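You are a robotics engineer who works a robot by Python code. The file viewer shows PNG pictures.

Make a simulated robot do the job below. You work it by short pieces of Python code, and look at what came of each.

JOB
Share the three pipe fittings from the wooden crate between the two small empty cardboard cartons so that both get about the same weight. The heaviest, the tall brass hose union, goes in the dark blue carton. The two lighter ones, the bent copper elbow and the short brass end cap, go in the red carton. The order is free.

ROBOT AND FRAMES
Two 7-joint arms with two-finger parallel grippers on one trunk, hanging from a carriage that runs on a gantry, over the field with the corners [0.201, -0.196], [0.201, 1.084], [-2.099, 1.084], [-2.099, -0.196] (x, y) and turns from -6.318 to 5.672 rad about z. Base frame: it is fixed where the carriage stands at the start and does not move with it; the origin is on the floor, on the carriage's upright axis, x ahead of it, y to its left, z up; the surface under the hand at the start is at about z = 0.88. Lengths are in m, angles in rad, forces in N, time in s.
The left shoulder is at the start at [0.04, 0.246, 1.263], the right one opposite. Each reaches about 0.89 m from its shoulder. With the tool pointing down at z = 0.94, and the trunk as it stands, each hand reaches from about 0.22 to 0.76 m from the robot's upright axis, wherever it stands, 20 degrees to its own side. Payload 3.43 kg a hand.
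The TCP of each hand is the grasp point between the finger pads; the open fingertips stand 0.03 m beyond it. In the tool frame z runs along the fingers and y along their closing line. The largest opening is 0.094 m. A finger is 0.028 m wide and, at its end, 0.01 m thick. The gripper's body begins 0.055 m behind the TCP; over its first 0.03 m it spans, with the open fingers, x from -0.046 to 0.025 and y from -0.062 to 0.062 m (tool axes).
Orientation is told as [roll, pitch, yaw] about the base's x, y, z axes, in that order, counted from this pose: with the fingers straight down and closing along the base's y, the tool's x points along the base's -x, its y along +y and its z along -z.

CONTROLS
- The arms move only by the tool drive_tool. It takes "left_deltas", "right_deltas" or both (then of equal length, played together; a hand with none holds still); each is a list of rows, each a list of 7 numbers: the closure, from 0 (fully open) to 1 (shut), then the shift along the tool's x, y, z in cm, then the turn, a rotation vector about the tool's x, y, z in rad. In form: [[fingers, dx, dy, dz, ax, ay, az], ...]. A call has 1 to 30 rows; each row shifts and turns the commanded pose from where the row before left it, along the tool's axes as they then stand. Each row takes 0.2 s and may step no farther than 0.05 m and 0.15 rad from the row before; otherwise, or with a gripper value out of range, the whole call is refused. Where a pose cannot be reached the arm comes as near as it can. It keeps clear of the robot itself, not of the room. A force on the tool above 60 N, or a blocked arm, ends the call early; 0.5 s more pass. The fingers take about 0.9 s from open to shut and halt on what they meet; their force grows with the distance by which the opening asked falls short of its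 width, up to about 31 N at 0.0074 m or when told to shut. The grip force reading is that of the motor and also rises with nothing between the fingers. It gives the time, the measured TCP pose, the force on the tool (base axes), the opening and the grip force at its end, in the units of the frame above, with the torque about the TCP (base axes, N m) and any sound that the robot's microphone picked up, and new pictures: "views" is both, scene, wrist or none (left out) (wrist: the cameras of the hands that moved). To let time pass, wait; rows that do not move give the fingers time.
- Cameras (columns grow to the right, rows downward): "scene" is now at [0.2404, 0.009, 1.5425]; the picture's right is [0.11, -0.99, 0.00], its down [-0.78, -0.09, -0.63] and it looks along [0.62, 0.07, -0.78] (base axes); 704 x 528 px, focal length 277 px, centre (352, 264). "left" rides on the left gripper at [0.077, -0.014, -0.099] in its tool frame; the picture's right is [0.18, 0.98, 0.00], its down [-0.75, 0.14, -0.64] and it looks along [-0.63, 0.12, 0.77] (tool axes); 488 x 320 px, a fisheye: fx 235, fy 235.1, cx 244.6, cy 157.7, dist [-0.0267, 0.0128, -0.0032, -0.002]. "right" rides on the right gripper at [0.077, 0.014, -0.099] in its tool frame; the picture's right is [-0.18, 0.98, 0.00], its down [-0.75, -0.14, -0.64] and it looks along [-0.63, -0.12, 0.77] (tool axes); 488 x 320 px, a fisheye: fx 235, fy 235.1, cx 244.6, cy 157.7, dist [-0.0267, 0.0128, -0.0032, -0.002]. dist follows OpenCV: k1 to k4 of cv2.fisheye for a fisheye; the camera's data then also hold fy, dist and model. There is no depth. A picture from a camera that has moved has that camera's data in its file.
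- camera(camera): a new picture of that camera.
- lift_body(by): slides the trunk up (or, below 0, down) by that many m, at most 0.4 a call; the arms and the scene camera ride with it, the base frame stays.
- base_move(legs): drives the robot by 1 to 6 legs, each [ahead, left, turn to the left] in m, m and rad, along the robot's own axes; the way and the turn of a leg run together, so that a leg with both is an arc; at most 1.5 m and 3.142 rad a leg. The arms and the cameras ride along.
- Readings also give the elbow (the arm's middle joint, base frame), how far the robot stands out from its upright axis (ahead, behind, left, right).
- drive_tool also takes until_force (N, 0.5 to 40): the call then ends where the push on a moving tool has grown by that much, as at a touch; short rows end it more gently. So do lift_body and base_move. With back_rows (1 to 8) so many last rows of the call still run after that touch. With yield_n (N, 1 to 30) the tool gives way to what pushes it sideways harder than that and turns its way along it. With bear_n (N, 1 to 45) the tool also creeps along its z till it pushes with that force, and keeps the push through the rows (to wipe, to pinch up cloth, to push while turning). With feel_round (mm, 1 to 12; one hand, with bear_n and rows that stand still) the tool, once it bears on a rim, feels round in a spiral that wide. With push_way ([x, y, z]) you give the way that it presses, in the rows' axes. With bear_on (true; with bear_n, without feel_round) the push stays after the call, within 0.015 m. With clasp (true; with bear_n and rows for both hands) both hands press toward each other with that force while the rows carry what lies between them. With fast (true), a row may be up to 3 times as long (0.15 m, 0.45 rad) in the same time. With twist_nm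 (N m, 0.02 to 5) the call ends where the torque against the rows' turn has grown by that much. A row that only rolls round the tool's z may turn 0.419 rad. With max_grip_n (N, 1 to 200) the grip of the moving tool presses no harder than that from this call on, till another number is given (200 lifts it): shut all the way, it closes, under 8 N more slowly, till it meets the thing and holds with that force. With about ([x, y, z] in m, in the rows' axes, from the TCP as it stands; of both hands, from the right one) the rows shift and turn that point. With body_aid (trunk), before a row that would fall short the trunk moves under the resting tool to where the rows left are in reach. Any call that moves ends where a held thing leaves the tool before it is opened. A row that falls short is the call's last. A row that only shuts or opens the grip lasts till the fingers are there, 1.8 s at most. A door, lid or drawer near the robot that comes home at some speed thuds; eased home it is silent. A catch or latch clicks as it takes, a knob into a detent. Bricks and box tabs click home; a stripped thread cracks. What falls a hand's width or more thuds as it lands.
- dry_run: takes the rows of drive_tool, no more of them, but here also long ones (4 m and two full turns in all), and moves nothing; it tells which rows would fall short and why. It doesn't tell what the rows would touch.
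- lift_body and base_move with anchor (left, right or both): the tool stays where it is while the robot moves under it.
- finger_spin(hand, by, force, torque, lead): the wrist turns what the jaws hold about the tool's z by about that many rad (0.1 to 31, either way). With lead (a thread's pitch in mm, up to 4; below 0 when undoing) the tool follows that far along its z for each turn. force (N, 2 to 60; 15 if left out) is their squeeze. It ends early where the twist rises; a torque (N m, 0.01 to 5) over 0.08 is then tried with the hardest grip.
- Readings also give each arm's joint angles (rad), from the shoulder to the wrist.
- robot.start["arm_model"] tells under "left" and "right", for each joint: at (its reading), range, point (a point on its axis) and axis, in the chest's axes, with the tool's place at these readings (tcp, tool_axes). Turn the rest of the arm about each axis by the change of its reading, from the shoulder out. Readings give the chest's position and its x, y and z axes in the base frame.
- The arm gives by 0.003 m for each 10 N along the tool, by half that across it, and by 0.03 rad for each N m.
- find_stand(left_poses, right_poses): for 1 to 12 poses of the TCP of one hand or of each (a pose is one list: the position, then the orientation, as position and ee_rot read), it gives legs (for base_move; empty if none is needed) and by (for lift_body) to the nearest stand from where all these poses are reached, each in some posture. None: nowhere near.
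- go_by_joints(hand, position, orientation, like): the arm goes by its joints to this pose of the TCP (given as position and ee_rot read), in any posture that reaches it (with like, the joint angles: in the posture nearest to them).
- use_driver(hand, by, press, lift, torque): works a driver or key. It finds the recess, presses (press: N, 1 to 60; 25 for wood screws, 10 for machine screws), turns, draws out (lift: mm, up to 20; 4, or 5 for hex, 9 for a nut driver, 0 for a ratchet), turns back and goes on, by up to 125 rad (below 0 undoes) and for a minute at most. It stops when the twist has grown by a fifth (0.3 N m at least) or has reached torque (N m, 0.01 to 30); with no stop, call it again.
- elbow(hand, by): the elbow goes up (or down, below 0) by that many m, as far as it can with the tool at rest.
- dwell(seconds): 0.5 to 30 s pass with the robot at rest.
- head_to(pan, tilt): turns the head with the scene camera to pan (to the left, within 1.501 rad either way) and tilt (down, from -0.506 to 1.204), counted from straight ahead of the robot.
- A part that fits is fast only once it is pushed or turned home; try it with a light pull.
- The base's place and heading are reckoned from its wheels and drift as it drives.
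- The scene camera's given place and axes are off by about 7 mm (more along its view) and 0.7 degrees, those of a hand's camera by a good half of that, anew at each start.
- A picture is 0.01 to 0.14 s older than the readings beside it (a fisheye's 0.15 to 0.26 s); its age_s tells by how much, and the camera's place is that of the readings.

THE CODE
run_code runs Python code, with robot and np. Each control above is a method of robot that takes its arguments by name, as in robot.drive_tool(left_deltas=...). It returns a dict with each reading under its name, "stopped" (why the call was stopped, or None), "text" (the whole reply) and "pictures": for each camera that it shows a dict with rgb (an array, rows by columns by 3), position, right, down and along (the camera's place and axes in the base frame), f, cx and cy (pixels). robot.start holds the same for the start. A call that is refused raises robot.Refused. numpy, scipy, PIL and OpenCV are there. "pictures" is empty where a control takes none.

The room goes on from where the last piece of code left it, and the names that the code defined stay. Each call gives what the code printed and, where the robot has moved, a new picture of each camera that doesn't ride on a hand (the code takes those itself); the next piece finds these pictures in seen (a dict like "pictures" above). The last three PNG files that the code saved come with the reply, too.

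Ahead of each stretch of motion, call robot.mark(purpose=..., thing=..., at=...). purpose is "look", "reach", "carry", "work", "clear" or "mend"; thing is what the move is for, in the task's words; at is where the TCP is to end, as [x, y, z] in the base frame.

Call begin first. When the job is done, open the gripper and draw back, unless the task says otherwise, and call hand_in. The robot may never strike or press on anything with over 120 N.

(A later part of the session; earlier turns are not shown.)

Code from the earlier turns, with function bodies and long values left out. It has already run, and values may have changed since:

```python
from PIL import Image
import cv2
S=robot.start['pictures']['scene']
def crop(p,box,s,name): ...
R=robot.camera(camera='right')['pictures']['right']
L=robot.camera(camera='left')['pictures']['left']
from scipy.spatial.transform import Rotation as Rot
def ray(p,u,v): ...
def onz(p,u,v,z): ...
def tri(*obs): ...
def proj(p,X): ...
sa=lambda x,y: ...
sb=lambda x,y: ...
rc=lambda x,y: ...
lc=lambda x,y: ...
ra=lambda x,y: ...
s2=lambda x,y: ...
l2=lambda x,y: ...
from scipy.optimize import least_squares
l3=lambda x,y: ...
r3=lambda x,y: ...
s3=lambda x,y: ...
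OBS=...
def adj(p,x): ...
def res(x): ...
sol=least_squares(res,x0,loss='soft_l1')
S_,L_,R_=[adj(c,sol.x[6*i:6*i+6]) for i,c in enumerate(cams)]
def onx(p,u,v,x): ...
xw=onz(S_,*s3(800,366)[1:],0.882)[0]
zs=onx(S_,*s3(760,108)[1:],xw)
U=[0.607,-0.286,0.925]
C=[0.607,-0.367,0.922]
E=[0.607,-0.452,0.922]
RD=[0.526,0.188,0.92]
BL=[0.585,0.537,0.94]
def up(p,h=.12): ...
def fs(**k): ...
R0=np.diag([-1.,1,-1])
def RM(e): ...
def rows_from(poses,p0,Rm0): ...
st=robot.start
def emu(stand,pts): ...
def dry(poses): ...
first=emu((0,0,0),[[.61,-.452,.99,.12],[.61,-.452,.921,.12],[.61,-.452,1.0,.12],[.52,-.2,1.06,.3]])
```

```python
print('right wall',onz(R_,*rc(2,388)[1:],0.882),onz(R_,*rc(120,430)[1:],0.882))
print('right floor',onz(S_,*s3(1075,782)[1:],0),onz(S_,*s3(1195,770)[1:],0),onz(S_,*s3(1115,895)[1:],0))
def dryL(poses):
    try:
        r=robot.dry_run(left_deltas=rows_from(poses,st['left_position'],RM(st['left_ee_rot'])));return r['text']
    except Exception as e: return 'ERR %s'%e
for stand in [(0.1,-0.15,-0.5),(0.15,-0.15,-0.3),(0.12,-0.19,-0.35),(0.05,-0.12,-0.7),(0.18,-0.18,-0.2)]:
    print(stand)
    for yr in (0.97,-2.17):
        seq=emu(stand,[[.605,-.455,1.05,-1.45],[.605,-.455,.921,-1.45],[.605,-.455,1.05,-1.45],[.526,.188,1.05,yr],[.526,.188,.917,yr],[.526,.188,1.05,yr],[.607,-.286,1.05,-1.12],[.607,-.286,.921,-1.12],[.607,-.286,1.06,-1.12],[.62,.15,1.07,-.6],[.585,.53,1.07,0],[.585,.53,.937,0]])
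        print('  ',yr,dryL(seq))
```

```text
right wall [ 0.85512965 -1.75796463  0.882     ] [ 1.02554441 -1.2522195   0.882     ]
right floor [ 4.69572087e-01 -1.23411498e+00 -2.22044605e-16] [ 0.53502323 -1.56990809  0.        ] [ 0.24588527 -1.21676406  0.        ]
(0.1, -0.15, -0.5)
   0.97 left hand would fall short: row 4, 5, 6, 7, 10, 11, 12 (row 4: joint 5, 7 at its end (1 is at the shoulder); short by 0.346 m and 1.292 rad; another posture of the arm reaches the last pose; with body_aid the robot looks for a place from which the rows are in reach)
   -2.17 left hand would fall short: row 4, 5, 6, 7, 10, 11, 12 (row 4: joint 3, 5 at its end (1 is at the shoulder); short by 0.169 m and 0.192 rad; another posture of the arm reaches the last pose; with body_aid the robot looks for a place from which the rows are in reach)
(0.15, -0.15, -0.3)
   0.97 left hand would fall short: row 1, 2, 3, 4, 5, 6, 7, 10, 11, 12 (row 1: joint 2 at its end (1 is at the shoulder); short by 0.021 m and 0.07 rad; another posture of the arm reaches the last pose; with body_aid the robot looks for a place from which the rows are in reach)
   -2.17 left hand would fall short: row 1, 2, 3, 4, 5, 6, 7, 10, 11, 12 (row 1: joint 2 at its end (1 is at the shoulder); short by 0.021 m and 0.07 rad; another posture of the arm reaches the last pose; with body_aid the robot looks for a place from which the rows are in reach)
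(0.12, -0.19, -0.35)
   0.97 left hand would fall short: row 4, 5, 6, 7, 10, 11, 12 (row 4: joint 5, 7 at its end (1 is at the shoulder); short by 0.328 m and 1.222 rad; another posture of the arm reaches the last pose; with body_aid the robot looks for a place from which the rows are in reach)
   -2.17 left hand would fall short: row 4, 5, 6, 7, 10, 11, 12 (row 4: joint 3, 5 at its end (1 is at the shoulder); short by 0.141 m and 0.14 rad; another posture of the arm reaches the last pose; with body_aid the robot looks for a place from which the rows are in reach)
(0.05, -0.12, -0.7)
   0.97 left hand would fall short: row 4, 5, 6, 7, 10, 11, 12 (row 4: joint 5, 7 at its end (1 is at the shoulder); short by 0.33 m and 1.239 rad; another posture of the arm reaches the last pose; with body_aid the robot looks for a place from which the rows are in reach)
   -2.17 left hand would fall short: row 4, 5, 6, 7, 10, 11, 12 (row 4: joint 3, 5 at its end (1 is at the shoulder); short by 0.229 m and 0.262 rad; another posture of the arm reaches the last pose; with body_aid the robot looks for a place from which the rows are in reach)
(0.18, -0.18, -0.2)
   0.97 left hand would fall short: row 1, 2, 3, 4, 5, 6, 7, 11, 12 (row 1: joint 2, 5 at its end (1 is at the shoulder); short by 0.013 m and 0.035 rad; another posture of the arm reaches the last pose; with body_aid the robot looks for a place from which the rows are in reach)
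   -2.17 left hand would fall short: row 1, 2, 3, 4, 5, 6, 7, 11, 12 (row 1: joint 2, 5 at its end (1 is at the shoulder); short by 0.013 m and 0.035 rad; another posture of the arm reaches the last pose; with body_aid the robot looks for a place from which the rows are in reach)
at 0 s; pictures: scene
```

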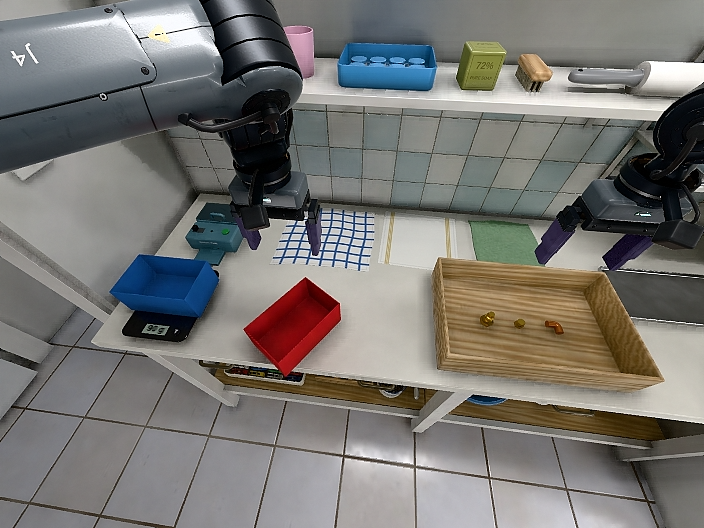

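```python
AM=st['arm_model']
def rod(a,t):
    K=np.array([[0,-a[2],a[1]],[a[2],0,-a[0]],[-a[1],a[0],0]]);return np.eye(3)+np.sin(t)*K+(1-np.cos(t))*K@K
def fk(h,q):
    m=AM[h];Rm=np.eye(3);t=np.zeros(3);P=[];A=[]
    for i in range(7):
        p=np.array(m['point'][i]);a=np.array(m['axis'][i]);a=a/np.linalg.norm(a)
        P.append(Rm@p+t);A.append(Rm@a)
        Ri=rod(a,q[i]-m['at'][i]);t=t+Rm@(p-Ri@p);Rm=Rm@Ri
    return Rm@np.array(m['tcp'])+t,Rm@np.array(m['tool_axes']).T,np.array(P),np.array(A)
def ik(h,p,Q,q0,free7=False,it=60):
    q=np.array(q0,float);rg=np.array(AM[h]['range']).copy()
    if free7: rg[6]=[-9,9]
    for _ in range(it):
        x,Rm,P,A=fk(h,q);e=np.r_[p-x,0.3*Rot.from_matrix(Q@Rm.T).as_rotvec()]
        if np.linalg.norm(e)<3e-4:return q,True
        J=np.vstack([np.cross(A,x-P).T,0.3*A.T]);act=np.ones(7,bool)
        for k in range(3):
            Ja=J*act;dq=Ja.T@np.linalg.solve(Ja@Ja.T+1e-4*np.eye(6),e)
            bad=((q<=rg[:,0]+1e-6)&(dq<0))|((q>=rg[:,1]-1e-6)&(dq>0))
            if not bad.any():break
            act&=~bad
        dq*=min(1,0.4/max(np.abs(dq).max(),1e-9));q=np.clip(q+dq,rg[:,0],rg[:,1])
    return q,False
rng=np.random.default_rng(0)
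rg=np.array(AM['right']['range'])
for p in [(.61,-.45,.92),(.61,-.29,.92),(.55,-.14,.92),(.55,-.14,1.04),(.66,-.1,1.04),(.35,-.6,.92),(.35,-.6,1.04)]:
    sols=[]
    for _ in range(60):
        q,ok=ik('right',np.array(p)-[0,0,1.2637],RM([0,0,0]),rng.uniform(rg[:,0],rg[:,1]),True,40)
        if ok: q[6]=(q[6]+np.pi)%(2*np.pi)-np.pi;sols.append(q)
    sols=sorted(sols,key=lambda q:q[2]);print(p)
    last=-9
    for q in sols:
        if q[2]-last>0.25 or q is sols[-1]:print('   ',q.round(2),fk('right',q)[2][3].round(2));last=q[2]
```

```text
(0.61, -0.45, 0.92)
    [ 1.8   0.57 -2.57  0.98 -0.88  0.61  2.11] [ 0.33 -0.41  0.04]
    [ 1.68  0.62 -2.25  0.87 -1.13  0.45  1.89] [ 0.33 -0.42  0.01]
    [ 1.58  0.64 -1.98  0.78 -1.28  0.29  1.75] [ 0.33 -0.43 -0.01]
    [ 0.72  0.26  0.13  1.11  0.37 -1.87 -0.63] [ 0.28 -0.34 -0.23]
    [ 0.74  0.2   0.4   1.1  -0.43 -1.88 -0.02] [ 0.28 -0.33 -0.22]
    [ 1.44  0.05  1.59  0.62  1.46 -0.07 -2.24] [ 0.37 -0.29 -0.04]
    [ 1.58  0.05  1.99  0.78  1.27  0.3  -2.45] [ 0.38 -0.29 -0.01]
    [ 1.7   0.08  2.28  0.92  1.03  0.52 -2.67] [ 0.38 -0.3   0.02]
    [ 1.82  0.14  2.56  1.04  0.7   0.68 -2.95] [ 0.37 -0.31  0.06]
    [ 1.82  0.14  2.57  1.04  0.7   0.68 -2.95] [ 0.37 -0.31  0.06]
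(0.61, -0.29, 0.92)
    [ 1.87  0.37 -2.56  1.23 -0.79  0.53  2.51] [ 0.36 -0.35  0.07]
    [ 1.73  0.47 -2.23  1.14 -1.09  0.36  2.29] [ 0.35 -0.38  0.03]
    [ 1.5   0.53 -1.7   1.01 -1.39  0.04  2.06] [ 0.35 -0.39 -0.03]
    [ 0.64  0.11 -0.1   1.3   0.39 -1.96 -0.35] [ 0.27 -0.28 -0.25]
    [ 0.64 -0.01  0.2   1.3  -0.34 -1.95  0.16] [ 0.27 -0.25 -0.25]
    [ 1.44 -0.37  1.57  0.97  1.46 -0.08 -2.17] [ 0.36 -0.15 -0.04]
    [ 1.62 -0.35  1.97  1.08  1.25  0.21 -2.32] [ 0.37 -0.16  0.  ]
    [ 1.74 -0.31  2.23  1.15  1.06  0.38 -2.46] [ 0.37 -0.17  0.04]
    [ 1.84 -0.24  2.48  1.22  0.83  0.51 -2.63] [ 0.37 -0.19  0.06]
(0.55, -0.14, 0.92)
    [ 1.96  0.16 -2.54  1.51 -0.68  0.43  2.93] [ 0.36 -0.28  0.1 ]
    [ 1.78  0.31 -2.2   1.44 -1.04  0.27  2.71] [ 0.37 -0.32  0.05]
    [ 1.57  0.39 -1.83  1.36 -1.32  0.05  2.55] [ 0.37 -0.35 -0.01]
    [ 1.44  0.4  -1.6   1.32 -1.47 -0.1   2.48] [ 0.36 -0.35 -0.04]
(0.55, -0.14, 1.04)
    [ 2.22  0.18 -2.53  1.6  -0.73  0.62  2.94] [ 0.32 -0.29  0.18]
    [ 1.98  0.35 -2.1   1.51 -1.21  0.41  2.7 ] [ 0.35 -0.34  0.12]
    [ 1.82  0.4  -1.83  1.45 -1.44  0.24  2.6 ] [ 0.36 -0.35  0.07]
    [ 1.79  0.41 -1.79  1.44 -1.47  0.22  2.59] [ 0.36 -0.35  0.06]
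(0.66, -0.1, 1.04)
    [ 1.94 -0.09 -2.57  0.87 -0.9   0.91  2.67] [ 0.36 -0.2   0.1 ]
    [ 1.77 -0.14 -2.28  0.5  -1.37  0.73  2.21] [ 0.37 -0.18  0.04]
    [ 1.34 -0.29 -0.45  0.28  1.46 -1.95 -1.07] [ 0.36 -0.14 -0.04]
    [ 1.42 -0.34 -0.19  0.16  1.46 -1.71 -1.1 ] [ 0.36 -0.13 -0.02]
    [ 1.5  -0.35  0.06  0.06  1.45 -1.48 -1.1 ] [ 0.36 -0.13  0.01]
    [ 1.74 -0.29  2.34  0.4   1.43  0.73 -1.68] [ 0.37 -0.17  0.03]
    [ 1.88 -0.35  2.57  0.73  1.14  0.84 -2.  ] [ 0.36 -0.15  0.07]
(0.35, -0.6, 0.92)
    [ 2.24  1.56 -2.49  1.62 -1.32 -0.    1.63] [ 0.07 -0.58 -0.  ]
    [ 1.81  1.56 -2.05  1.62 -1.33 -0.01  1.62] [ 0.07 -0.58 -0.01]
    [ 1.45  1.56 -1.69  1.61 -1.33 -0.01  1.62] [ 0.07 -0.58 -0.01]
    [ 1.05  1.56 -1.29  1.61 -1.34 -0.01  1.62] [ 0.07 -0.58 -0.01]
    [-0.85  2.57 -0.65  1.76  0.18  0.4   2.39] [ 0.26 -0.45  0.16]
    [-0.59  2.22 -0.39  1.74 -0.44  0.37  2.06] [ 0.17 -0.52  0.15]
    [-0.06  1.49 -0.09  1.59 -1.43 -0.09  1.59] [ 0.07 -0.58 -0.03]
    [-0.91  1.59  0.66  1.62 -1.32 -0.    1.63] [ 0.07 -0.58 -0.  ]
    [ 1.45  0.12  1.69  1.58  1.47 -0.12  3.01] [ 0.37 -0.32 -0.04]
    [1.72 0.19 1.96 1.65 1.14 0.11 2.88] [ 0.37 -0.34  0.04]
    [2.22 0.5  2.42 1.75 0.34 0.39 2.47] [ 0.28 -0.43  0.15]
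    [2.37 0.67 2.57 1.76 0.01 0.41 2.3 ] [ 0.24 -0.47  0.17]
(0.35, -0.6, 1.04)
    [-0.41  2.56 -0.65  1.85 -0.2   0.61  2.2 ] [ 0.17 -0.45  0.24]
    [-0.05  2.03 -0.3   1.76 -1.13  0.38  1.79] [ 0.08 -0.55  0.14]
    [1.78 0.11 1.63 1.7  1.46 0.19 2.9 ] [ 0.37 -0.31  0.07]
    [2.07 0.15 1.9  1.77 1.07 0.41 2.77] [ 0.33 -0.33  0.15]
    [2.47 0.34 2.25 1.84 0.39 0.59 2.47] [ 0.25 -0.38  0.23]
    [ 2.81  0.68  2.57  1.84 -0.39  0.59  2.11] [ 0.15 -0.47  0.23]
at 0 s; pictures: none, as the robot has not moved
```

```python
def dryR(poses,s=None):
    s=s or st
    try:
        r=robot.dry_run(right_deltas=rows_from(poses,s['right_position'],RM(s['right_ee_rot'])));return r['text']
    except Exception as e: return 'ERR %s'%e
first=emu((0,0,0),[[.61,-.452,.921,.12],[.61,-.452,1.02,.12]])
for s_,h in [((0.13,0.06),0.9),((0.13,0.06),1.0),((0.12,0.06),0.95),((0.14,0.07),1.05),((0.12,0.06),0.8)]:
    stand=(s_[0]-0.04*np.cos(h)-0.246*np.sin(h),s_[1]-0.04*np.sin(h)+0.246*np.cos(h),h);print(np.round(stand,3))
    yc=-0.5
    seq=first+emu(stand,[[.505,.203,1.05,.97],[.505,.203,.917,.97],[.505,.203,1.04,.97],[.607,-.367,1.04,yc],[.607,-.367,.921,yc],[.607,-.367,1.04,yc],[.55,.172,1.04,.97],[.55,.172,.917,.97]])
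    print('  ',dryR(seq))
    seq=first+emu(stand,[[.55,.172,1.04,.97],[.607,-.286,1.04,-.07],[.607,-.286,.921,-.07],[.607,-.286,1.04,-.07],[.62,.12,1.06,0],[.585,.53,1.06,0],[.585,.53,.937,0]])
    print('  ',dryR(seq))
```

```text
[-0.088  0.182  0.9  ]
   right hand would fall short: row 3, 4, 5, 6, 8, 9, 10 (row 3: joint 5, 7 at its end (1 is at the shoulder); short by 0.093 m and 0.017 rad; another posture of the arm reaches the last pose; with body_aid the robot looks for a place from which the rows are in reach)
   right hand would fall short: row 3, 4, 5, 8, 9 (row 3: joint 5, 7 at its end (1 is at the shoulder); short by 0.098 m and 0.017 rad; another posture of the arm reaches the last pose; with body_aid the robot looks for a place from which the rows are in reach)
[-0.099  0.159  1.   ]
   right hand would fall short: row 3, 4, 5, 6, 7, 8, 9, 10 (row 3: joint 5, 7 at its end (1 is at the shoulder); short by 0.104 m and 0.052 rad; another posture of the arm reaches the last pose; with body_aid the robot looks for a place from which the rows are in reach)
   right hand would fall short: row 3, 4, 5, 6, 9 (row 3: joint 5, 7 at its end (1 is at the shoulder); short by 0.115 m and 0.07 rad; another posture of the arm reaches the last pose; with body_aid the robot looks for a place from which the rows are in reach)
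[-0.103  0.171  0.95 ]
   right hand would fall short: row 3, 4, 5, 6, 7, 8, 9, 10 (row 3: joint 5, 7 at its end (1 is at the shoulder); short by 0.094 m and 0.035 rad; another posture of the arm reaches the last pose; with body_aid the robot looks for a place from which the rows are in reach)
   right hand would fall short: row 3, 4, 5, 8, 9 (row 3: joint 5, 7 at its end (1 is at the shoulder); short by 0.1 m and 0.035 rad; another posture of the arm reaches the last pose; with body_aid the robot looks for a place from which the rows are in reach)
[-0.093  0.158  1.05 ]
   right hand would fall short: row 3, 4, 5, 6, 7, 8, 9, 10 (row 3: joint 5, 7 at its end (1 is at the shoulder); short by 0.125 m and 0.087 rad; another posture of the arm reaches the last pose; with body_aid the robot looks for a place from which the rows are in reach)
   right hand would fall short: row 3, 4, 5, 6, 7 (row 3: joint 5, 7 at its end (1 is at the shoulder); short by 0.138 m and 0.087 rad; another posture of the arm reaches the last pose; with body_aid the robot looks for a place from which the rows are in reach)
[-0.084  0.203  0.8  ]
   right hand would fall short: row 3, 4, 5, 6, 9, 10 (row 3: joint 5, 7 at its end (1 is at the shoulder); short by 0.083 m and 0.035 rad; another posture of the arm reaches the last pose; with body_aid the robot looks for a place from which the rows are in reach)
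   right hand would fall short: row 3, 4, 5, 8, 9 (row 3: joint 5, 7 at its end (1 is at the shoulder); short by 0.08 m and 0.035 rad; another posture of the arm reaches the last pose; with body_aid the robot looks for a place from which the rows are in reach)
at 0 s; pictures: scene
```

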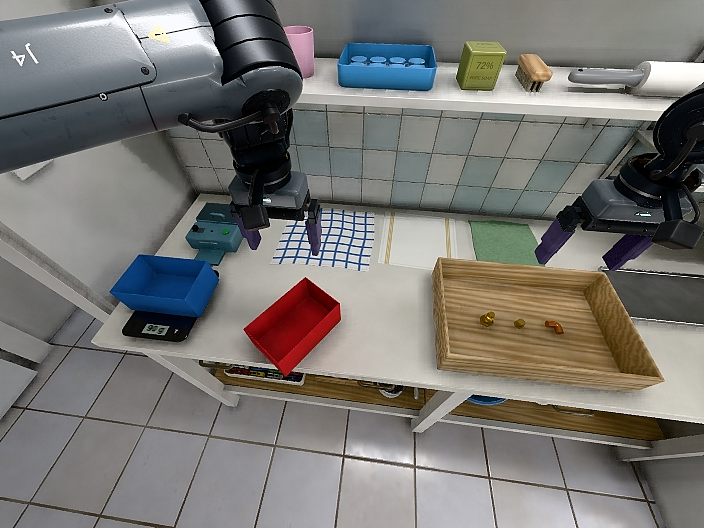

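```python
first=emu((0,0,0),[[.605,-.455,1.0,-1.45],[.605,-.455,.921,-1.45],[.605,-.455,1.02,-1.45]])
for s_,h in [((0.13,0.06),0.9),((0.13,0.06),1.0),((0.15,0.07),0.95),((0.14,0.07),1.05),((0.15,0.06),0.85),((0.17,0.08),1.0)]:
    stand=(s_[0]-0.04*np.cos(h)-0.246*np.sin(h),s_[1]-0.04*np.sin(h)+0.246*np.cos(h),h);print(np.round(stand,3))
    yc=yr=-2.17
    seq=first+emu(stand,[[.505,.203,1.04,yr],[.505,.203,.917,yr],[.505,.203,1.04,yr],[.607,-.367,1.02,yc],[.607,-.367,.921,yc],[.607,-.367,1.02,yc],[.55,.172,1.04,yr],[.55,.172,.917,yr]])
    print('  ',dryR(seq))
    seq=first+emu(stand,[[.55,.172,1.04,yr],[.607,-.286,1.04,yc],[.607,-.286,.921,yc],[.607,-.286,1.04,yc],[.62,.12,1.06,-2.6],[.585,.52,1.05,-3.14],[.585,.52,.937,-3.14]])
    print('  ',dryR(seq))
```

```text
[-0.088  0.182  0.9  ]
   every row is in reach
   every row is in reach
[-0.099  0.159  1.   ]
   right hand would fall short: row 7, 8, 9 (row 7: joint 1 at its end (1 is at the shoulder); short by 0.017 m and 0.0 rad; another posture of the arm reaches the last pose; with body_aid the robot looks for a place from which the rows are in reach)
   every row is in reach
[-0.073  0.181  0.95 ]
   right hand would fall short: row 7, 8, 9 (row 7: joint 1 at its end (1 is at the shoulder); short by 0.005 m and 0.0 rad; another posture of the arm reaches the last pose; with body_aid the robot looks for a place from which the rows are in reach)
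   every row is in reach
[-0.093  0.158  1.05 ]
   right hand would fall short: row 7, 8, 9 (row 7: joint 1, 5 at its end (1 is at the shoulder); short by 0.026 m and 0.0 rad; another posture of the arm reaches the last pose; with body_aid the robot looks for a place from which the rows are in reach)
   every row is in reach
[-0.061  0.192  0.85 ]
   every row is in reach
   every row is in reach
[-0.059  0.179  1.   ]
   right hand would fall short: row 8, 9, 10, 11 (row 8: joint 1, 5 at its end (1 is at the shoulder); short by 0.099 m and 0.035 rad; another posture of the arm reaches the last pose; with body_aid the robot looks for a place from which the rows are in reach)
   every row is in reach
at 0 s; pictures: scene
```

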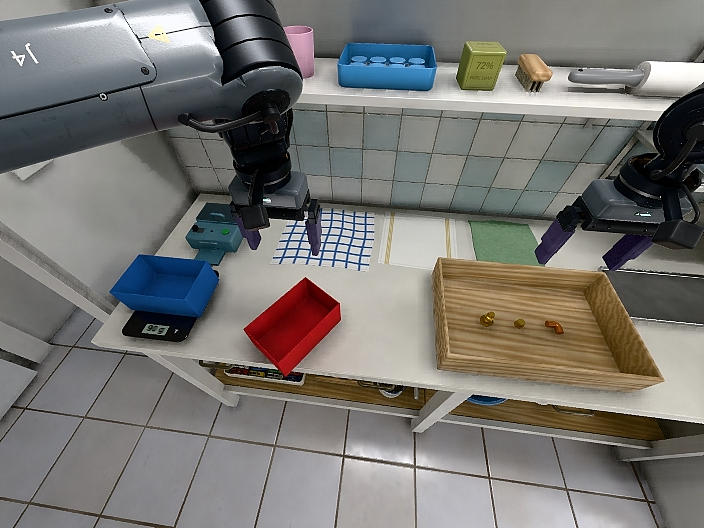

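```python
for s_,h in [((0.13,0.06),0.83),((0.13,0.06),0.76),((0.11,0.06),0.83),((0.15,0.06),0.80),((0.13,0.04),0.80),((0.13,0.08),0.86),((0.13,0.06),0.70)]:
    stand=(s_[0]-0.04*np.cos(h)-0.246*np.sin(h),s_[1]-0.04*np.sin(h)+0.246*np.cos(h),h);print(s_,np.round(stand,3))
    yc=yr=-2.17
    seq=first+emu(stand,[[.505,.203,1.04,yr],[.505,.203,.917,yr],[.505,.203,1.04,yr],[.607,-.367,1.02,yc],[.607,-.367,.921,yc],[.607,-.367,1.02,yc],[.55,.172,1.04,yr],[.55,.172,.917,yr]])
    print('  ',dryR(seq)[:150])
    seq=first+emu(stand,[[.55,.172,1.04,yr],[.607,-.286,1.04,yc],[.607,-.286,.921,yc],[.607,-.286,1.04,yc],[.62,.12,1.06,-2.6],[.585,.52,1.05,-3.14],[.585,.52,.937,-3.14],[.585,.52,1.1,-3.14]])
    print('  ',dryR(seq)[:150])
```

```text
(0.13, 0.06) [-0.079  0.197  0.83 ]
   every row is in reach
   right hand would fall short: row 11 (row 11: joint 3 at its end (1 is at the shoulder); short by 0.041 m and 0.0 rad; another posture of the arm reach
(0.13, 0.06) [-0.068  0.211  0.76 ]
   every row is in reach
   right hand would fall short: row 11 (row 11: joint 3 at its end (1 is at the shoulder); short by 0.046 m and 0.0 rad; another posture of the arm reach
(0.11, 0.06) [-0.099  0.197  0.83 ]
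   every row is in reach
   right hand would fall short: row 9, 10, 11 (row 9: joint 3 at its end (1 is at the shoulder); short by 0.02 m and 0.017 rad; another posture of the ar
(0.15, 0.06) [-0.054  0.203  0.8  ]
   every row is in reach
   every row is in reach
(0.13, 0.04) [-0.074  0.183  0.8  ]
   every row is in reach
   right hand would fall short: row 9, 10, 11 (row 9: joint 3 at its end (1 is at the shoulder); short by 0.021 m and 0.035 rad; another posture of the a
(0.13, 0.08) [-0.083  0.21   0.86 ]
   right hand would fall short: row 7, 8, 9 (row 7: joint 1 at its end (1 is at the shoulder); short by 0.009 m and 0.0 rad; another posture of the arm r
   every row is in reach
(0.13, 0.06) [-0.059  0.222  0.7  ]
   every row is in reach
   right hand would fall short: row 11 (row 11: joint 3 at its end (1 is at the shoulder); short by 0.041 m and 0.0 rad; another posture of the arm reach
at 0 s; pictures: scene
```

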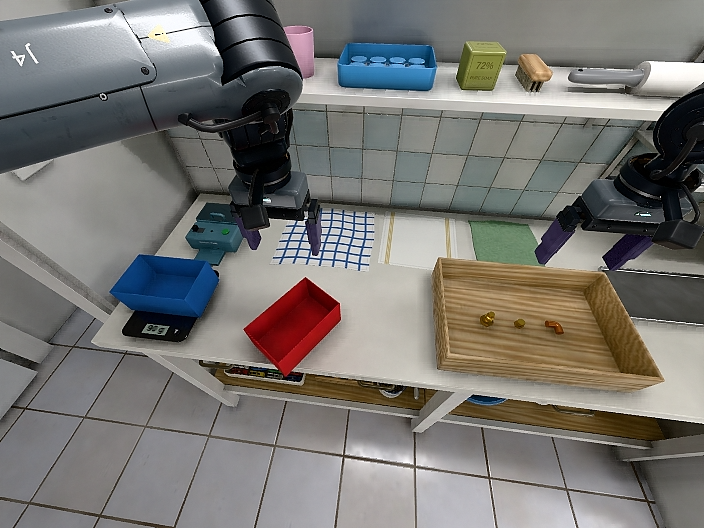

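```python
def curve(pts,rad=0.05):
    pts=[np.array(p,float) for p in pts];out=[pts[0]]
    for i in range(1,len(pts)-1):
        a,b,c=pts[i-1],pts[i],pts[i+1];la=np.linalg.norm((b-a)[:3]);lc_=np.linalg.norm((c-b)[:3])
        r=rad[i-1] if np.ndim(rad) else rad
        p=b+(a-b)*min(r/la,0.5);q=b+(c-b)*min(r/lc_,0.5)
        out+=[(1-t)**2*p+2*t*(1-t)*b+t*t*q for t in np.linspace(0,1,15)]
    out.append(pts[-1]);return np.array(out)
def plan(s,pts,g0,rad=0.05,v=0.042,w=0.135,ramp=2.5):
    # pts: x,y,z,yaw,closure
    y0=s['right_ee_rot'][2];y0+=2*np.pi*np.round((pts[0][3]-y0)/(2*np.pi))
    c=curve([list(s['right_position'])+[y0,g0]]+pts,rad)
    d=np.diff(c,axis=0);cost=np.maximum(np.linalg.norm(d[:,:3],axis=1)/v,np.abs(d[:,3])/w)+1e-9
    T=np.r_[0,np.cumsum(cost)];n=1
    while True:
        k=np.arange(n)+.5;sp=np.minimum(1,np.minimum(k,n-k)/ramp)
        if sp.sum()>=T[-1]:break
        n+=1
    u=np.cumsum(sp)/sp.sum()*T[-1]
    P=np.array([np.interp(u,T,c[:,j]) for j in range(5)]).T
    return rows_from([(p[:3],RM([0,0,p[3]]),np.clip(p[4],0,1)) for p in P],s['right_position'],RM(s['right_ee_rot'])),P
def show(r):
    print('stopped',r['stopped'],*[f"\n {k}: {r[k]}" for k in r if k.startswith('right_') or k in('clock','robot x, y, heading','chest position') or 'sound' in k or 'heard' in k])
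rows,P=plan(st,[[.605,-.453,1.04,-1.15,.4],[.605,-.453,.975,-1.447,.4]],0.0)
print(len(rows),robot.dry_run(right_deltas=rows)['text'])
robot.mark(purpose='reach',thing='bent copper elbow',at=[.605,-.453,.921])
cur=robot.drive_tool(right_deltas=rows);show(cur)
R1=robot.camera(camera='right')['pictures']['right'];crop(R1,(0,0,488,320),2.5,'a.png')
```

```text
14 every row is in reach
stopped None 
 clock: 3.3 
 right_position: [0.6053, -0.4509, 0.9746] 
 right_ee_rot: [-0.002, 0.001, -1.448] 
 right_contact_force: [0.7, 0.5, 0.2] 
 right_moment: [0.02, 0.01, -0.03] 
 right_width: 0.0561 
 right_grip_force: 0.1 
 right_joint angles: [1.805, 0.047, 2.225, 1.002, 1.112, 0.545, -1.22] 
 right_elbow: [0.372, -0.2835, 1.3209] 
 robot x, y, heading: [-0.0016, -0.0024, 0.001] 
 chest position: [-0.0004, 0.0001, 1.2641]
at 3 s; pictures: scene, a.png
```

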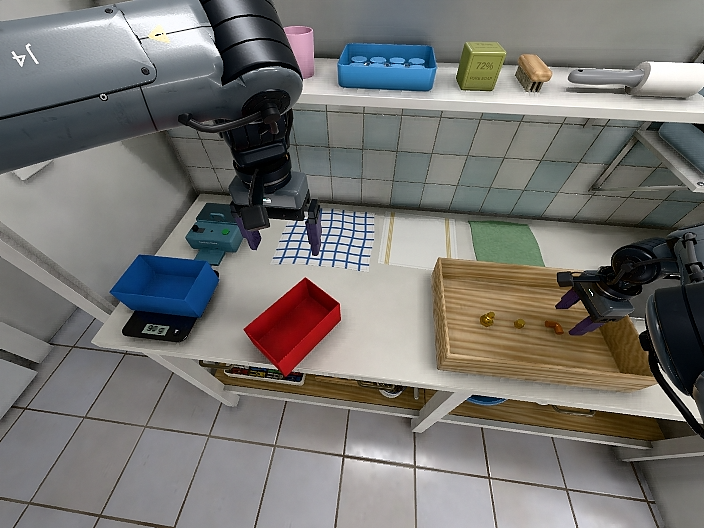

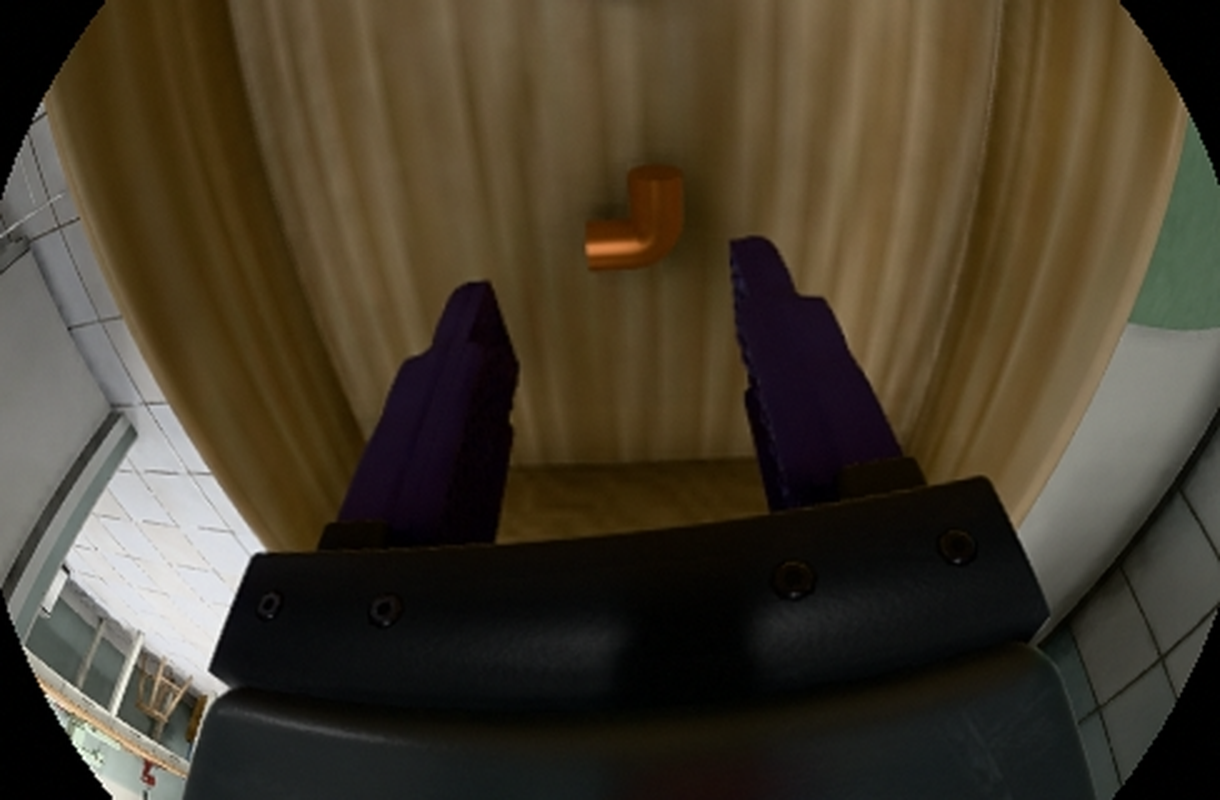

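```python
xR=sol.x[12:18];Rst=RM(st['right_ee_rot']);xT=np.r_[Rst.T@xR[:3],Rst.T@xR[3:]]
def fixR(p,s):
    Rm=RM(s['right_ee_rot']);return adj(p,np.r_[Rm@xT[:3],Rm@xT[3:]])
R1_=fixR(R1,cur)
q=lambda p,x,y,s=2.5:(p,x/s-.5,y/s-.5)
for P1,P0 in((R1_,R_),(R1,R)):
    print('endB',tri(q(P1,656,173),(P0,)+ra(250,328)[1:]))
    print('endA',tri(q(P1,587,246),(P0,)+ra(140,275)[1:]))
    print('bend',tri(q(P1,650,238),(P0,)+ra(168,340)[1:]))
    for c in [(656,173),(658,215),(587,246),(628,244),(629,190),(684,190),(605,221),(605,270)]: print(c,onz(*q(P1,*c),0.897).round(4))
im=np.array(Image.fromarray(R1['rgb']).crop((170,40,330,160)).resize((1120,840),Image.LANCZOS))
Rm=RM(cur['right_ee_rot']);p=np.array(cur['right_position'])
for dz,col in((0.03,(0,255,0)),(0.03+0.052,(255,255,0))):
  for sy in(-1,1):
    for sx in(-.014,0,.014):
        u=(proj(R1_,p+Rm@[sx,sy*.028,dz])+.5-[170,40])*7;cv2.circle(im,(int(u[0]),int(u[1])),4,col,-1)
Image.fromarray(im).save('a.png')
```

```text
endB (array([ 0.6177, -0.4365,  0.8863]), [0.0009, 0.0009])
endA (array([ 0.5931, -0.4623,  0.887 ]), [0.0013, 0.0013])
bend (array([ 0.6151, -0.4616,  0.8845]), [0.0013, 0.0013])
(656, 173) [ 0.6172 -0.4321  0.897 ]
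(658, 215) [ 0.6173 -0.4465  0.897 ]
(587, 246) [ 0.5938 -0.4562  0.897 ]
(628, 244) [ 0.6072 -0.4563  0.897 ]
(629, 190) [ 0.6086 -0.4374  0.897 ]
(684, 190) [ 0.6258 -0.4381  0.897 ]
(605, 221) [ 0.6003 -0.4476  0.897 ]
(605, 270) [ 0.599  -0.4656  0.897 ]
endB (array([ 0.6214, -0.4371,  0.8782]), [0.0014, 0.0014])
endA (array([ 0.5957, -0.4616,  0.8841]), [0.0011, 0.0011])
bend (array([ 0.618 , -0.4608,  0.8816]), [0.0012, 0.0012])
(656, 173) [ 0.6204 -0.4324  0.897 ]
(658, 215) [ 0.6206 -0.4469  0.897 ]
(587, 246) [ 0.5969 -0.4568  0.897 ]
(628, 244) [ 0.6104 -0.4569  0.897 ]
(629, 190) [ 0.6117 -0.4378  0.897 ]
(684, 190) [ 0.6291 -0.4385  0.897 ]
(605, 221) [ 0.6034 -0.4482  0.897 ]
(605, 270) [ 0.6022 -0.4662  0.897 ]
at 3 s; pictures: a.png
```

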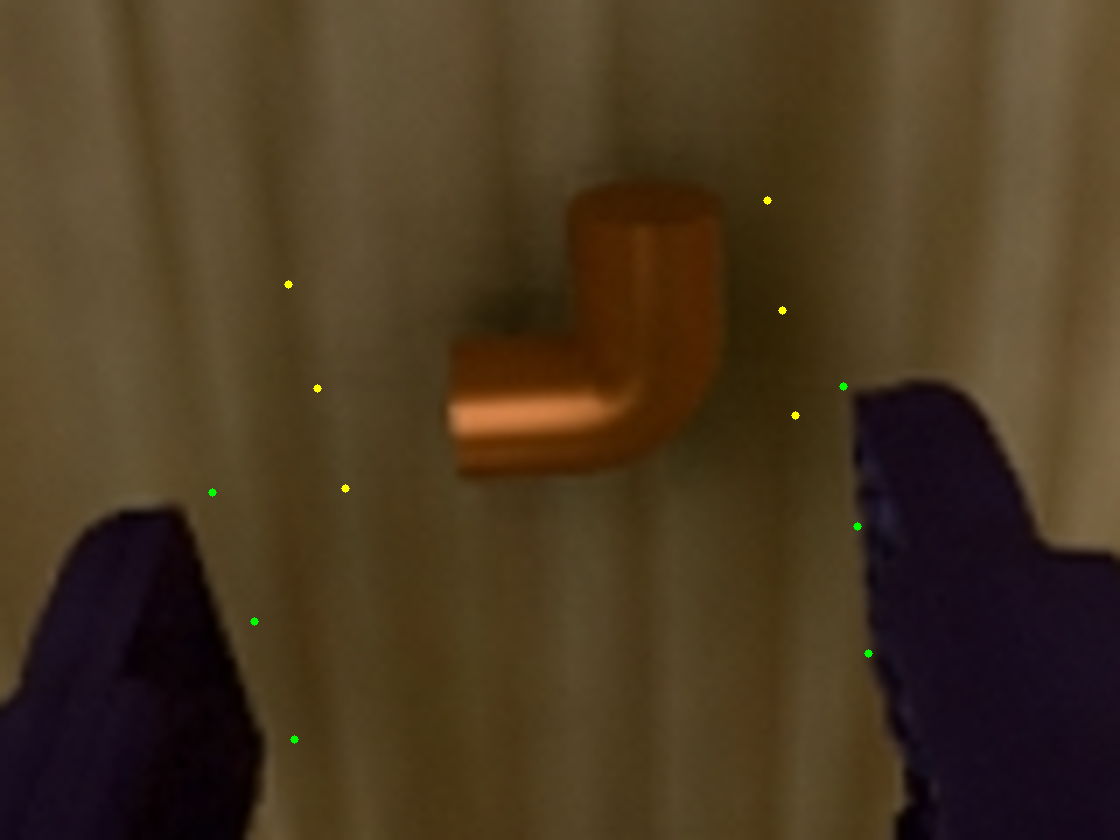

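```python
from scipy.ndimage import map_coordinates,gaussian_filter
def projN(p,X):
    d=X-p['position'];c=np.stack([d@p['right'],d@p['down'],d@p['along']],-1)
    if p.get('model')=='fisheye':
        r=np.hypot(c[...,0],c[...,1]);t=np.arctan2(r,c[...,2]);k=p['dist'];td=t*(1+k[0]*t**2+k[1]*t**4+k[2]*t**6+k[3]*t**8)
        return p['cx']+p['f']*td*c[...,0]/r,p['cy']+p['fy']*td*c[...,1]/r
    return p['cx']+p['f']*c[...,0]/c[...,2],p['cy']+p['f']*c[...,1]/c[...,2]
def ortho(p,z,xr,yr,res=0.0005):
    xs=np.arange(xr[0],xr[1],res);ys=np.arange(yr[1],yr[0],-res);X,Y=np.meshgrid(xs,ys)
    u,v=projN(p,np.stack([X,Y,np.full_like(X,z)],-1))
    return cv2.remap(p['rgb'],u.astype('f4'),v.astype('f4'),cv2.INTER_CUBIC)
def hp(im,s=2.5):
    g=np.log(im.astype(float).sum(-1)+10);return gaussian_filter(g,s)-gaussian_filter(g,14)
for z in np.arange(0.874,0.897,0.002):
    a=hp(ortho(R_,z,(.46,.75),(-.435,-.385)),2).astype('f4');b=hp(ortho(R1_,z,(.485,.72),(-.42,-.395)),3).astype('f4')
    m=cv2.matchTemplate(a,b,cv2.TM_CCOEFF_NORMED);print(round(z,3),m.max().round(3),np.unravel_index(m.argmax(),m.shape))
Image.fromarray(np.vstack([ortho(R_,.886,(.44,.77),(-.50,-.36),.0003),ortho(R1_,.886,(.44,.77),(-.50,-.36),.0003)])).save('a.png')
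c1=[np.array(Image.fromarray(p['rgb']).crop((x,y,x+40,y+40)).resize((480,480),Image.BICUBIC)) for p,x,y in((R,145,105),(R,310,80),(R1,175,100),(R1,280,82))]
Image.fromarray(np.clip(np.vstack([np.hstack(c1[:2]),np.hstack(c1[2:])])*1.8,0,255).astype('u1')).save('b.png')
```

```text
0.874 0.388 (np.int64(23), np.int64(92))
0.876 0.457 (np.int64(23), np.int64(54))
0.878 0.549 (np.int64(25), np.int64(52))
0.88 0.635 (np.int64(24), np.int64(51))
0.882 0.716 (np.int64(27), np.int64(49))
0.884 0.785 (np.int64(26), np.int64(48))
0.886 0.85 (np.int64(29), np.int64(46))
0.888 0.907 (np.int64(28), np.int64(45))
0.89 0.941 (np.int64(31), np.int64(43))
0.892 0.954 (np.int64(29), np.int64(42))
0.894 0.937 (np.int64(27), np.int64(41))
0.896 0.893 (np.int64(31), np.int64(39))
at 3 s; pictures: a.png, b.png
```

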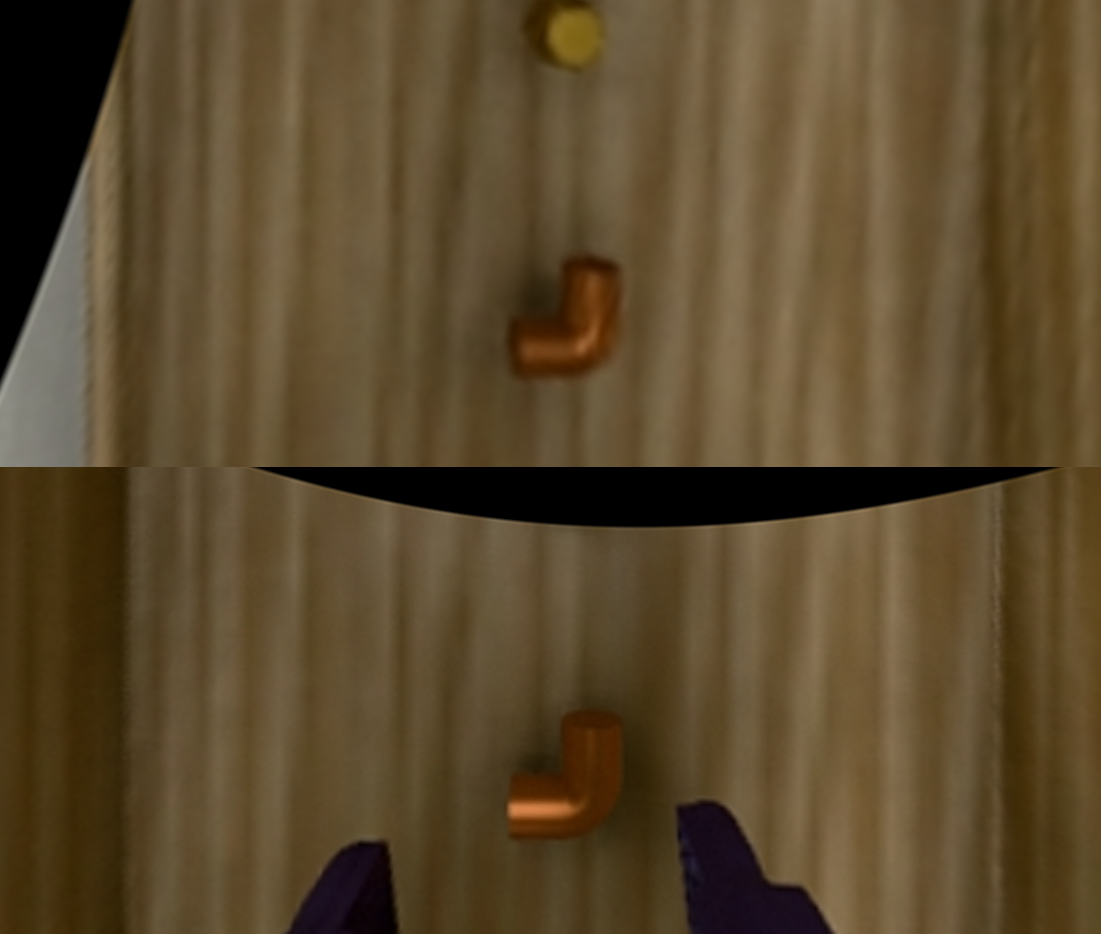

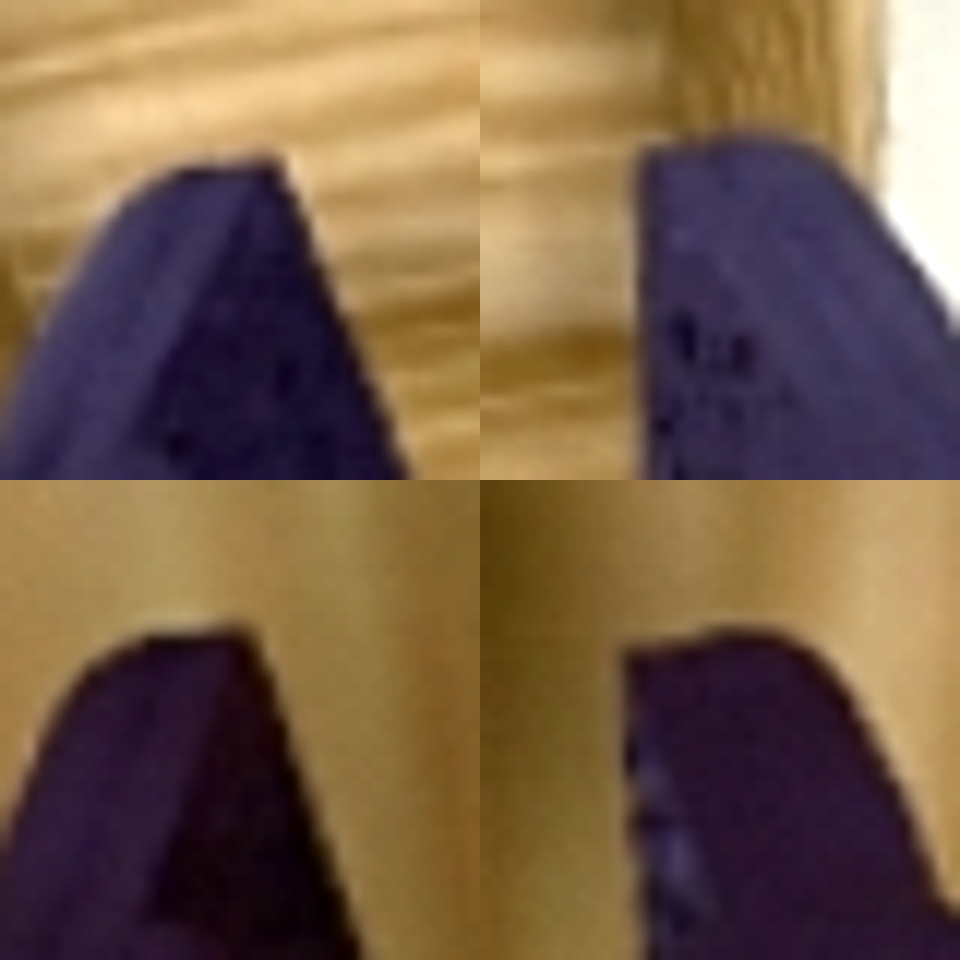

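```python
Rc1=RM(cur['right_ee_rot']);pc1=np.array(cur['right_position']);pst=np.array(st['right_position']);cur1=cur
z7=lambda x,y:(R1,170+x/7-.5,40+y/7-.5)
def fromortho(px,py): return (R,)+tuple(proj(R_,np.array([.44+px*.0003,-.36-py*.0003,.886])))
OB2=dict(OBS);del OB2['elbow bend']
OB2['E endB']=(z7(645,203),fromortho(592,262));OB2['E endA']=(z7(452,408),fromortho(514,349))
OB2['E corner']=(z7(648,402),fromortho(590,349))
FT=[(R,pst,Rst,-1,.0941,145+280/12,105+154/12),(R,pst,Rst,1,.0941,310+157/12,80+148/12),(R1,pc1,Rc1,-1,.0561,175+256/12,100+144/12),(R1,pc1,Rc1,1,.0561,280+140/12,82+166/12)]
n2=list(OB2)
def camof(p,x):
    if p is S:return adj(S,x[:6])
    if p is L:return adj(L,x[6:12])
    Rm=Rst if p is R else Rc1
    return adj(p,np.r_[Rm@x[12:15],Rm@x[15:18]])
def res2(x):
    cs={id(p):camof(p,x) for p in(S,L,R,R1)};r=[]
    floor=0.892+(xT[2]-x[14])
    for j,n in enumerate(n2):
        X=x[22+3*j:25+3*j]
        for p,u,v in OB2[n]: r+=list((proj(cs[id(p)],X)-[u,v])/0.6)
        if n.startswith('T '): r.append((X[2]-x[18])/0.001)
        if n.startswith('E '): r.append((X[2]-floor-0.0085)/0.0015)
    for p,pp,Rm,sy,w,u,v in FT: r+=list((proj(cs[id(p)],pp+Rm@[x[19],sy*(w/2+x[20]),x[21]])-[u-.5,v-.5])/0.5)
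    r+=list(x[0:3]/0.007)+list(x[3:6]/0.009)+list(x[6:9]/0.003)+list(x[9:12]/0.006)+list(x[12:15]/0.003)+list(x[15:18]/0.006)+[(x[18]-0.88)/0.004,(x[19]-.013)/.002,x[20]/.002,(x[21]-.03)/.001]
    return np.array(r)
x0=np.r_[np.zeros(18),0.88,.013,0,.03,np.concatenate([tri(*OB2[n])[0] for n in n2])]
sol2=least_squares(res2,x0,loss='soft_l1');x=sol2.x;print(sol2.cost,x[:18].reshape(3,6).round(4),x[18:22],'floor',0.892+(xT[2]-x[14]))
PT={n:x[22+3*j:25+3*j] for j,n in enumerate(n2)}
for n in n2:print(n,PT[n].round(4))
print(np.abs(res2(x))[-46:].round(1))
```

```text
13.606158406293435 [[ 0.0017  0.0049 -0.0064  0.0044  0.0048  0.0082]
 [ 0.0015 -0.     -0.0016  0.0051 -0.003   0.0058]
 [-0.0019 -0.002   0.0064  0.0033 -0.0035  0.0017]] [8.79693084e-01 1.36435125e-02 6.38819688e-04 2.93007313e-02] floor 0.8869482809235514
union top [ 0.6109 -0.2855  0.9216]
cap top [ 0.6101 -0.366   0.9009]
red far top [0.6377 0.1843 0.9663]
red right top [0.5727 0.0868 0.9637]
T red right bot [0.5741 0.088  0.8797]
red left top [0.4823 0.2896 0.9641]
blue FR top [0.6325 0.431  1.0039]
blue FL top [0.6409 0.6228 0.9916]
blue NL top [0.5303 0.6351 0.9802]
blue NR top [0.5299 0.4443 0.9842]
blue NR bot [0.5286 0.447  0.899 ]
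blue FR bot [0.6422 0.4393 0.9092]
T cloth NL [0.7323 0.3284 0.8797]
T cloth NR [0.7406 0.0281 0.8794]
T corner [0.44   0.6953 0.8797]
crate FL top [ 0.7401 -0.1577  0.9682]
crate NR top [ 0.4754 -0.5704  0.9694]
T crate FL bot [ 0.7445 -0.1572  0.8798]
E endB [ 0.6176 -0.4334  0.8954]
E endA [ 0.5947 -0.4574  0.8954]
E corner [ 0.6172 -0.458   0.8953]
[0.2 0.1 0.2 0.5 0.3 0.1 0.  0.2 0.4 0.2 0.  0.1 0.  0.1 0.2 0.1 0.7 0.4
 1.3 0.2 0.5 0.4 1.1 0.2 0.2 0.7 0.9 0.5 0.5 0.9 0.5 0.  0.5 0.9 0.5 1.
 0.6 0.7 2.1 0.6 0.6 0.3 0.1 0.3 0.3 0.7]
at 3 s; pictures: none, as the robot has not moved
```

```python
xT=sol2.x[12:18].copy()
rows,P=plan(cur,[[.6103,-.452,.945,-1.58,.4],[.6103,-.452,.9205,-1.58,.4]],0.4,rad=0.012,v=0.014,ramp=1.5)
cur=robot.drive_tool(right_deltas=rows,until_force=4);show(cur)
if not cur['stopped']:
    cur=robot.drive_tool(right_deltas=[[1,0,0,0,0,0,0]],max_grip_n=20);show(cur)
R2=robot.camera(camera='right')['pictures']['right'];crop(R2,(0,0,488,320),2.5,'a.png')
```

```text
stopped None 
 clock: 6.1 
 right_position: [0.6114, -0.4556, 0.9214] 
 right_ee_rot: [0.006, -0.006, -1.577] 
 right_contact_force: [0.1, 0.4, 0.4] 
 right_moment: [0.06, -0.01, 0.01] 
 right_width: 0.0561 
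 right_grip_force: 0.0 
 right_joint angles: [1.677, 0.082, 2.234, 0.885, 1.077, 0.492, -1.052] 
 right_elbow: [0.3748, -0.2973, 1.2818] 
 robot x, y, heading: [-0.0016, -0.0024, 0.001] 
 chest position: [0.0001, 0.0005, 1.2647]
stopped None 
 clock: 7.4 
 right_position: [0.611, -0.4555, 0.9217] 
 right_ee_rot: [0.004, -0.003, -1.576] 
 right_contact_force: [0.7, 0.4, 0.0] 
 right_mean force: [0.07, -0.08, -0.02] 
 right_moment: [0.0, -0.03, 0.01] 
 right_width: 0.03 
 right_grip_force: 13.3 
 right_joint angles: [1.679, 0.082, 2.234, 0.887, 1.079, 0.492, -1.052] 
 right_elbow: [0.3749, -0.2992, 1.2843] 
 robot x, y, heading: [-0.0016, -0.0024, 0.001] 
 chest position: [-0.0001, 0.0005, 1.2645]
at 7 s; pictures: scene, a.png
```

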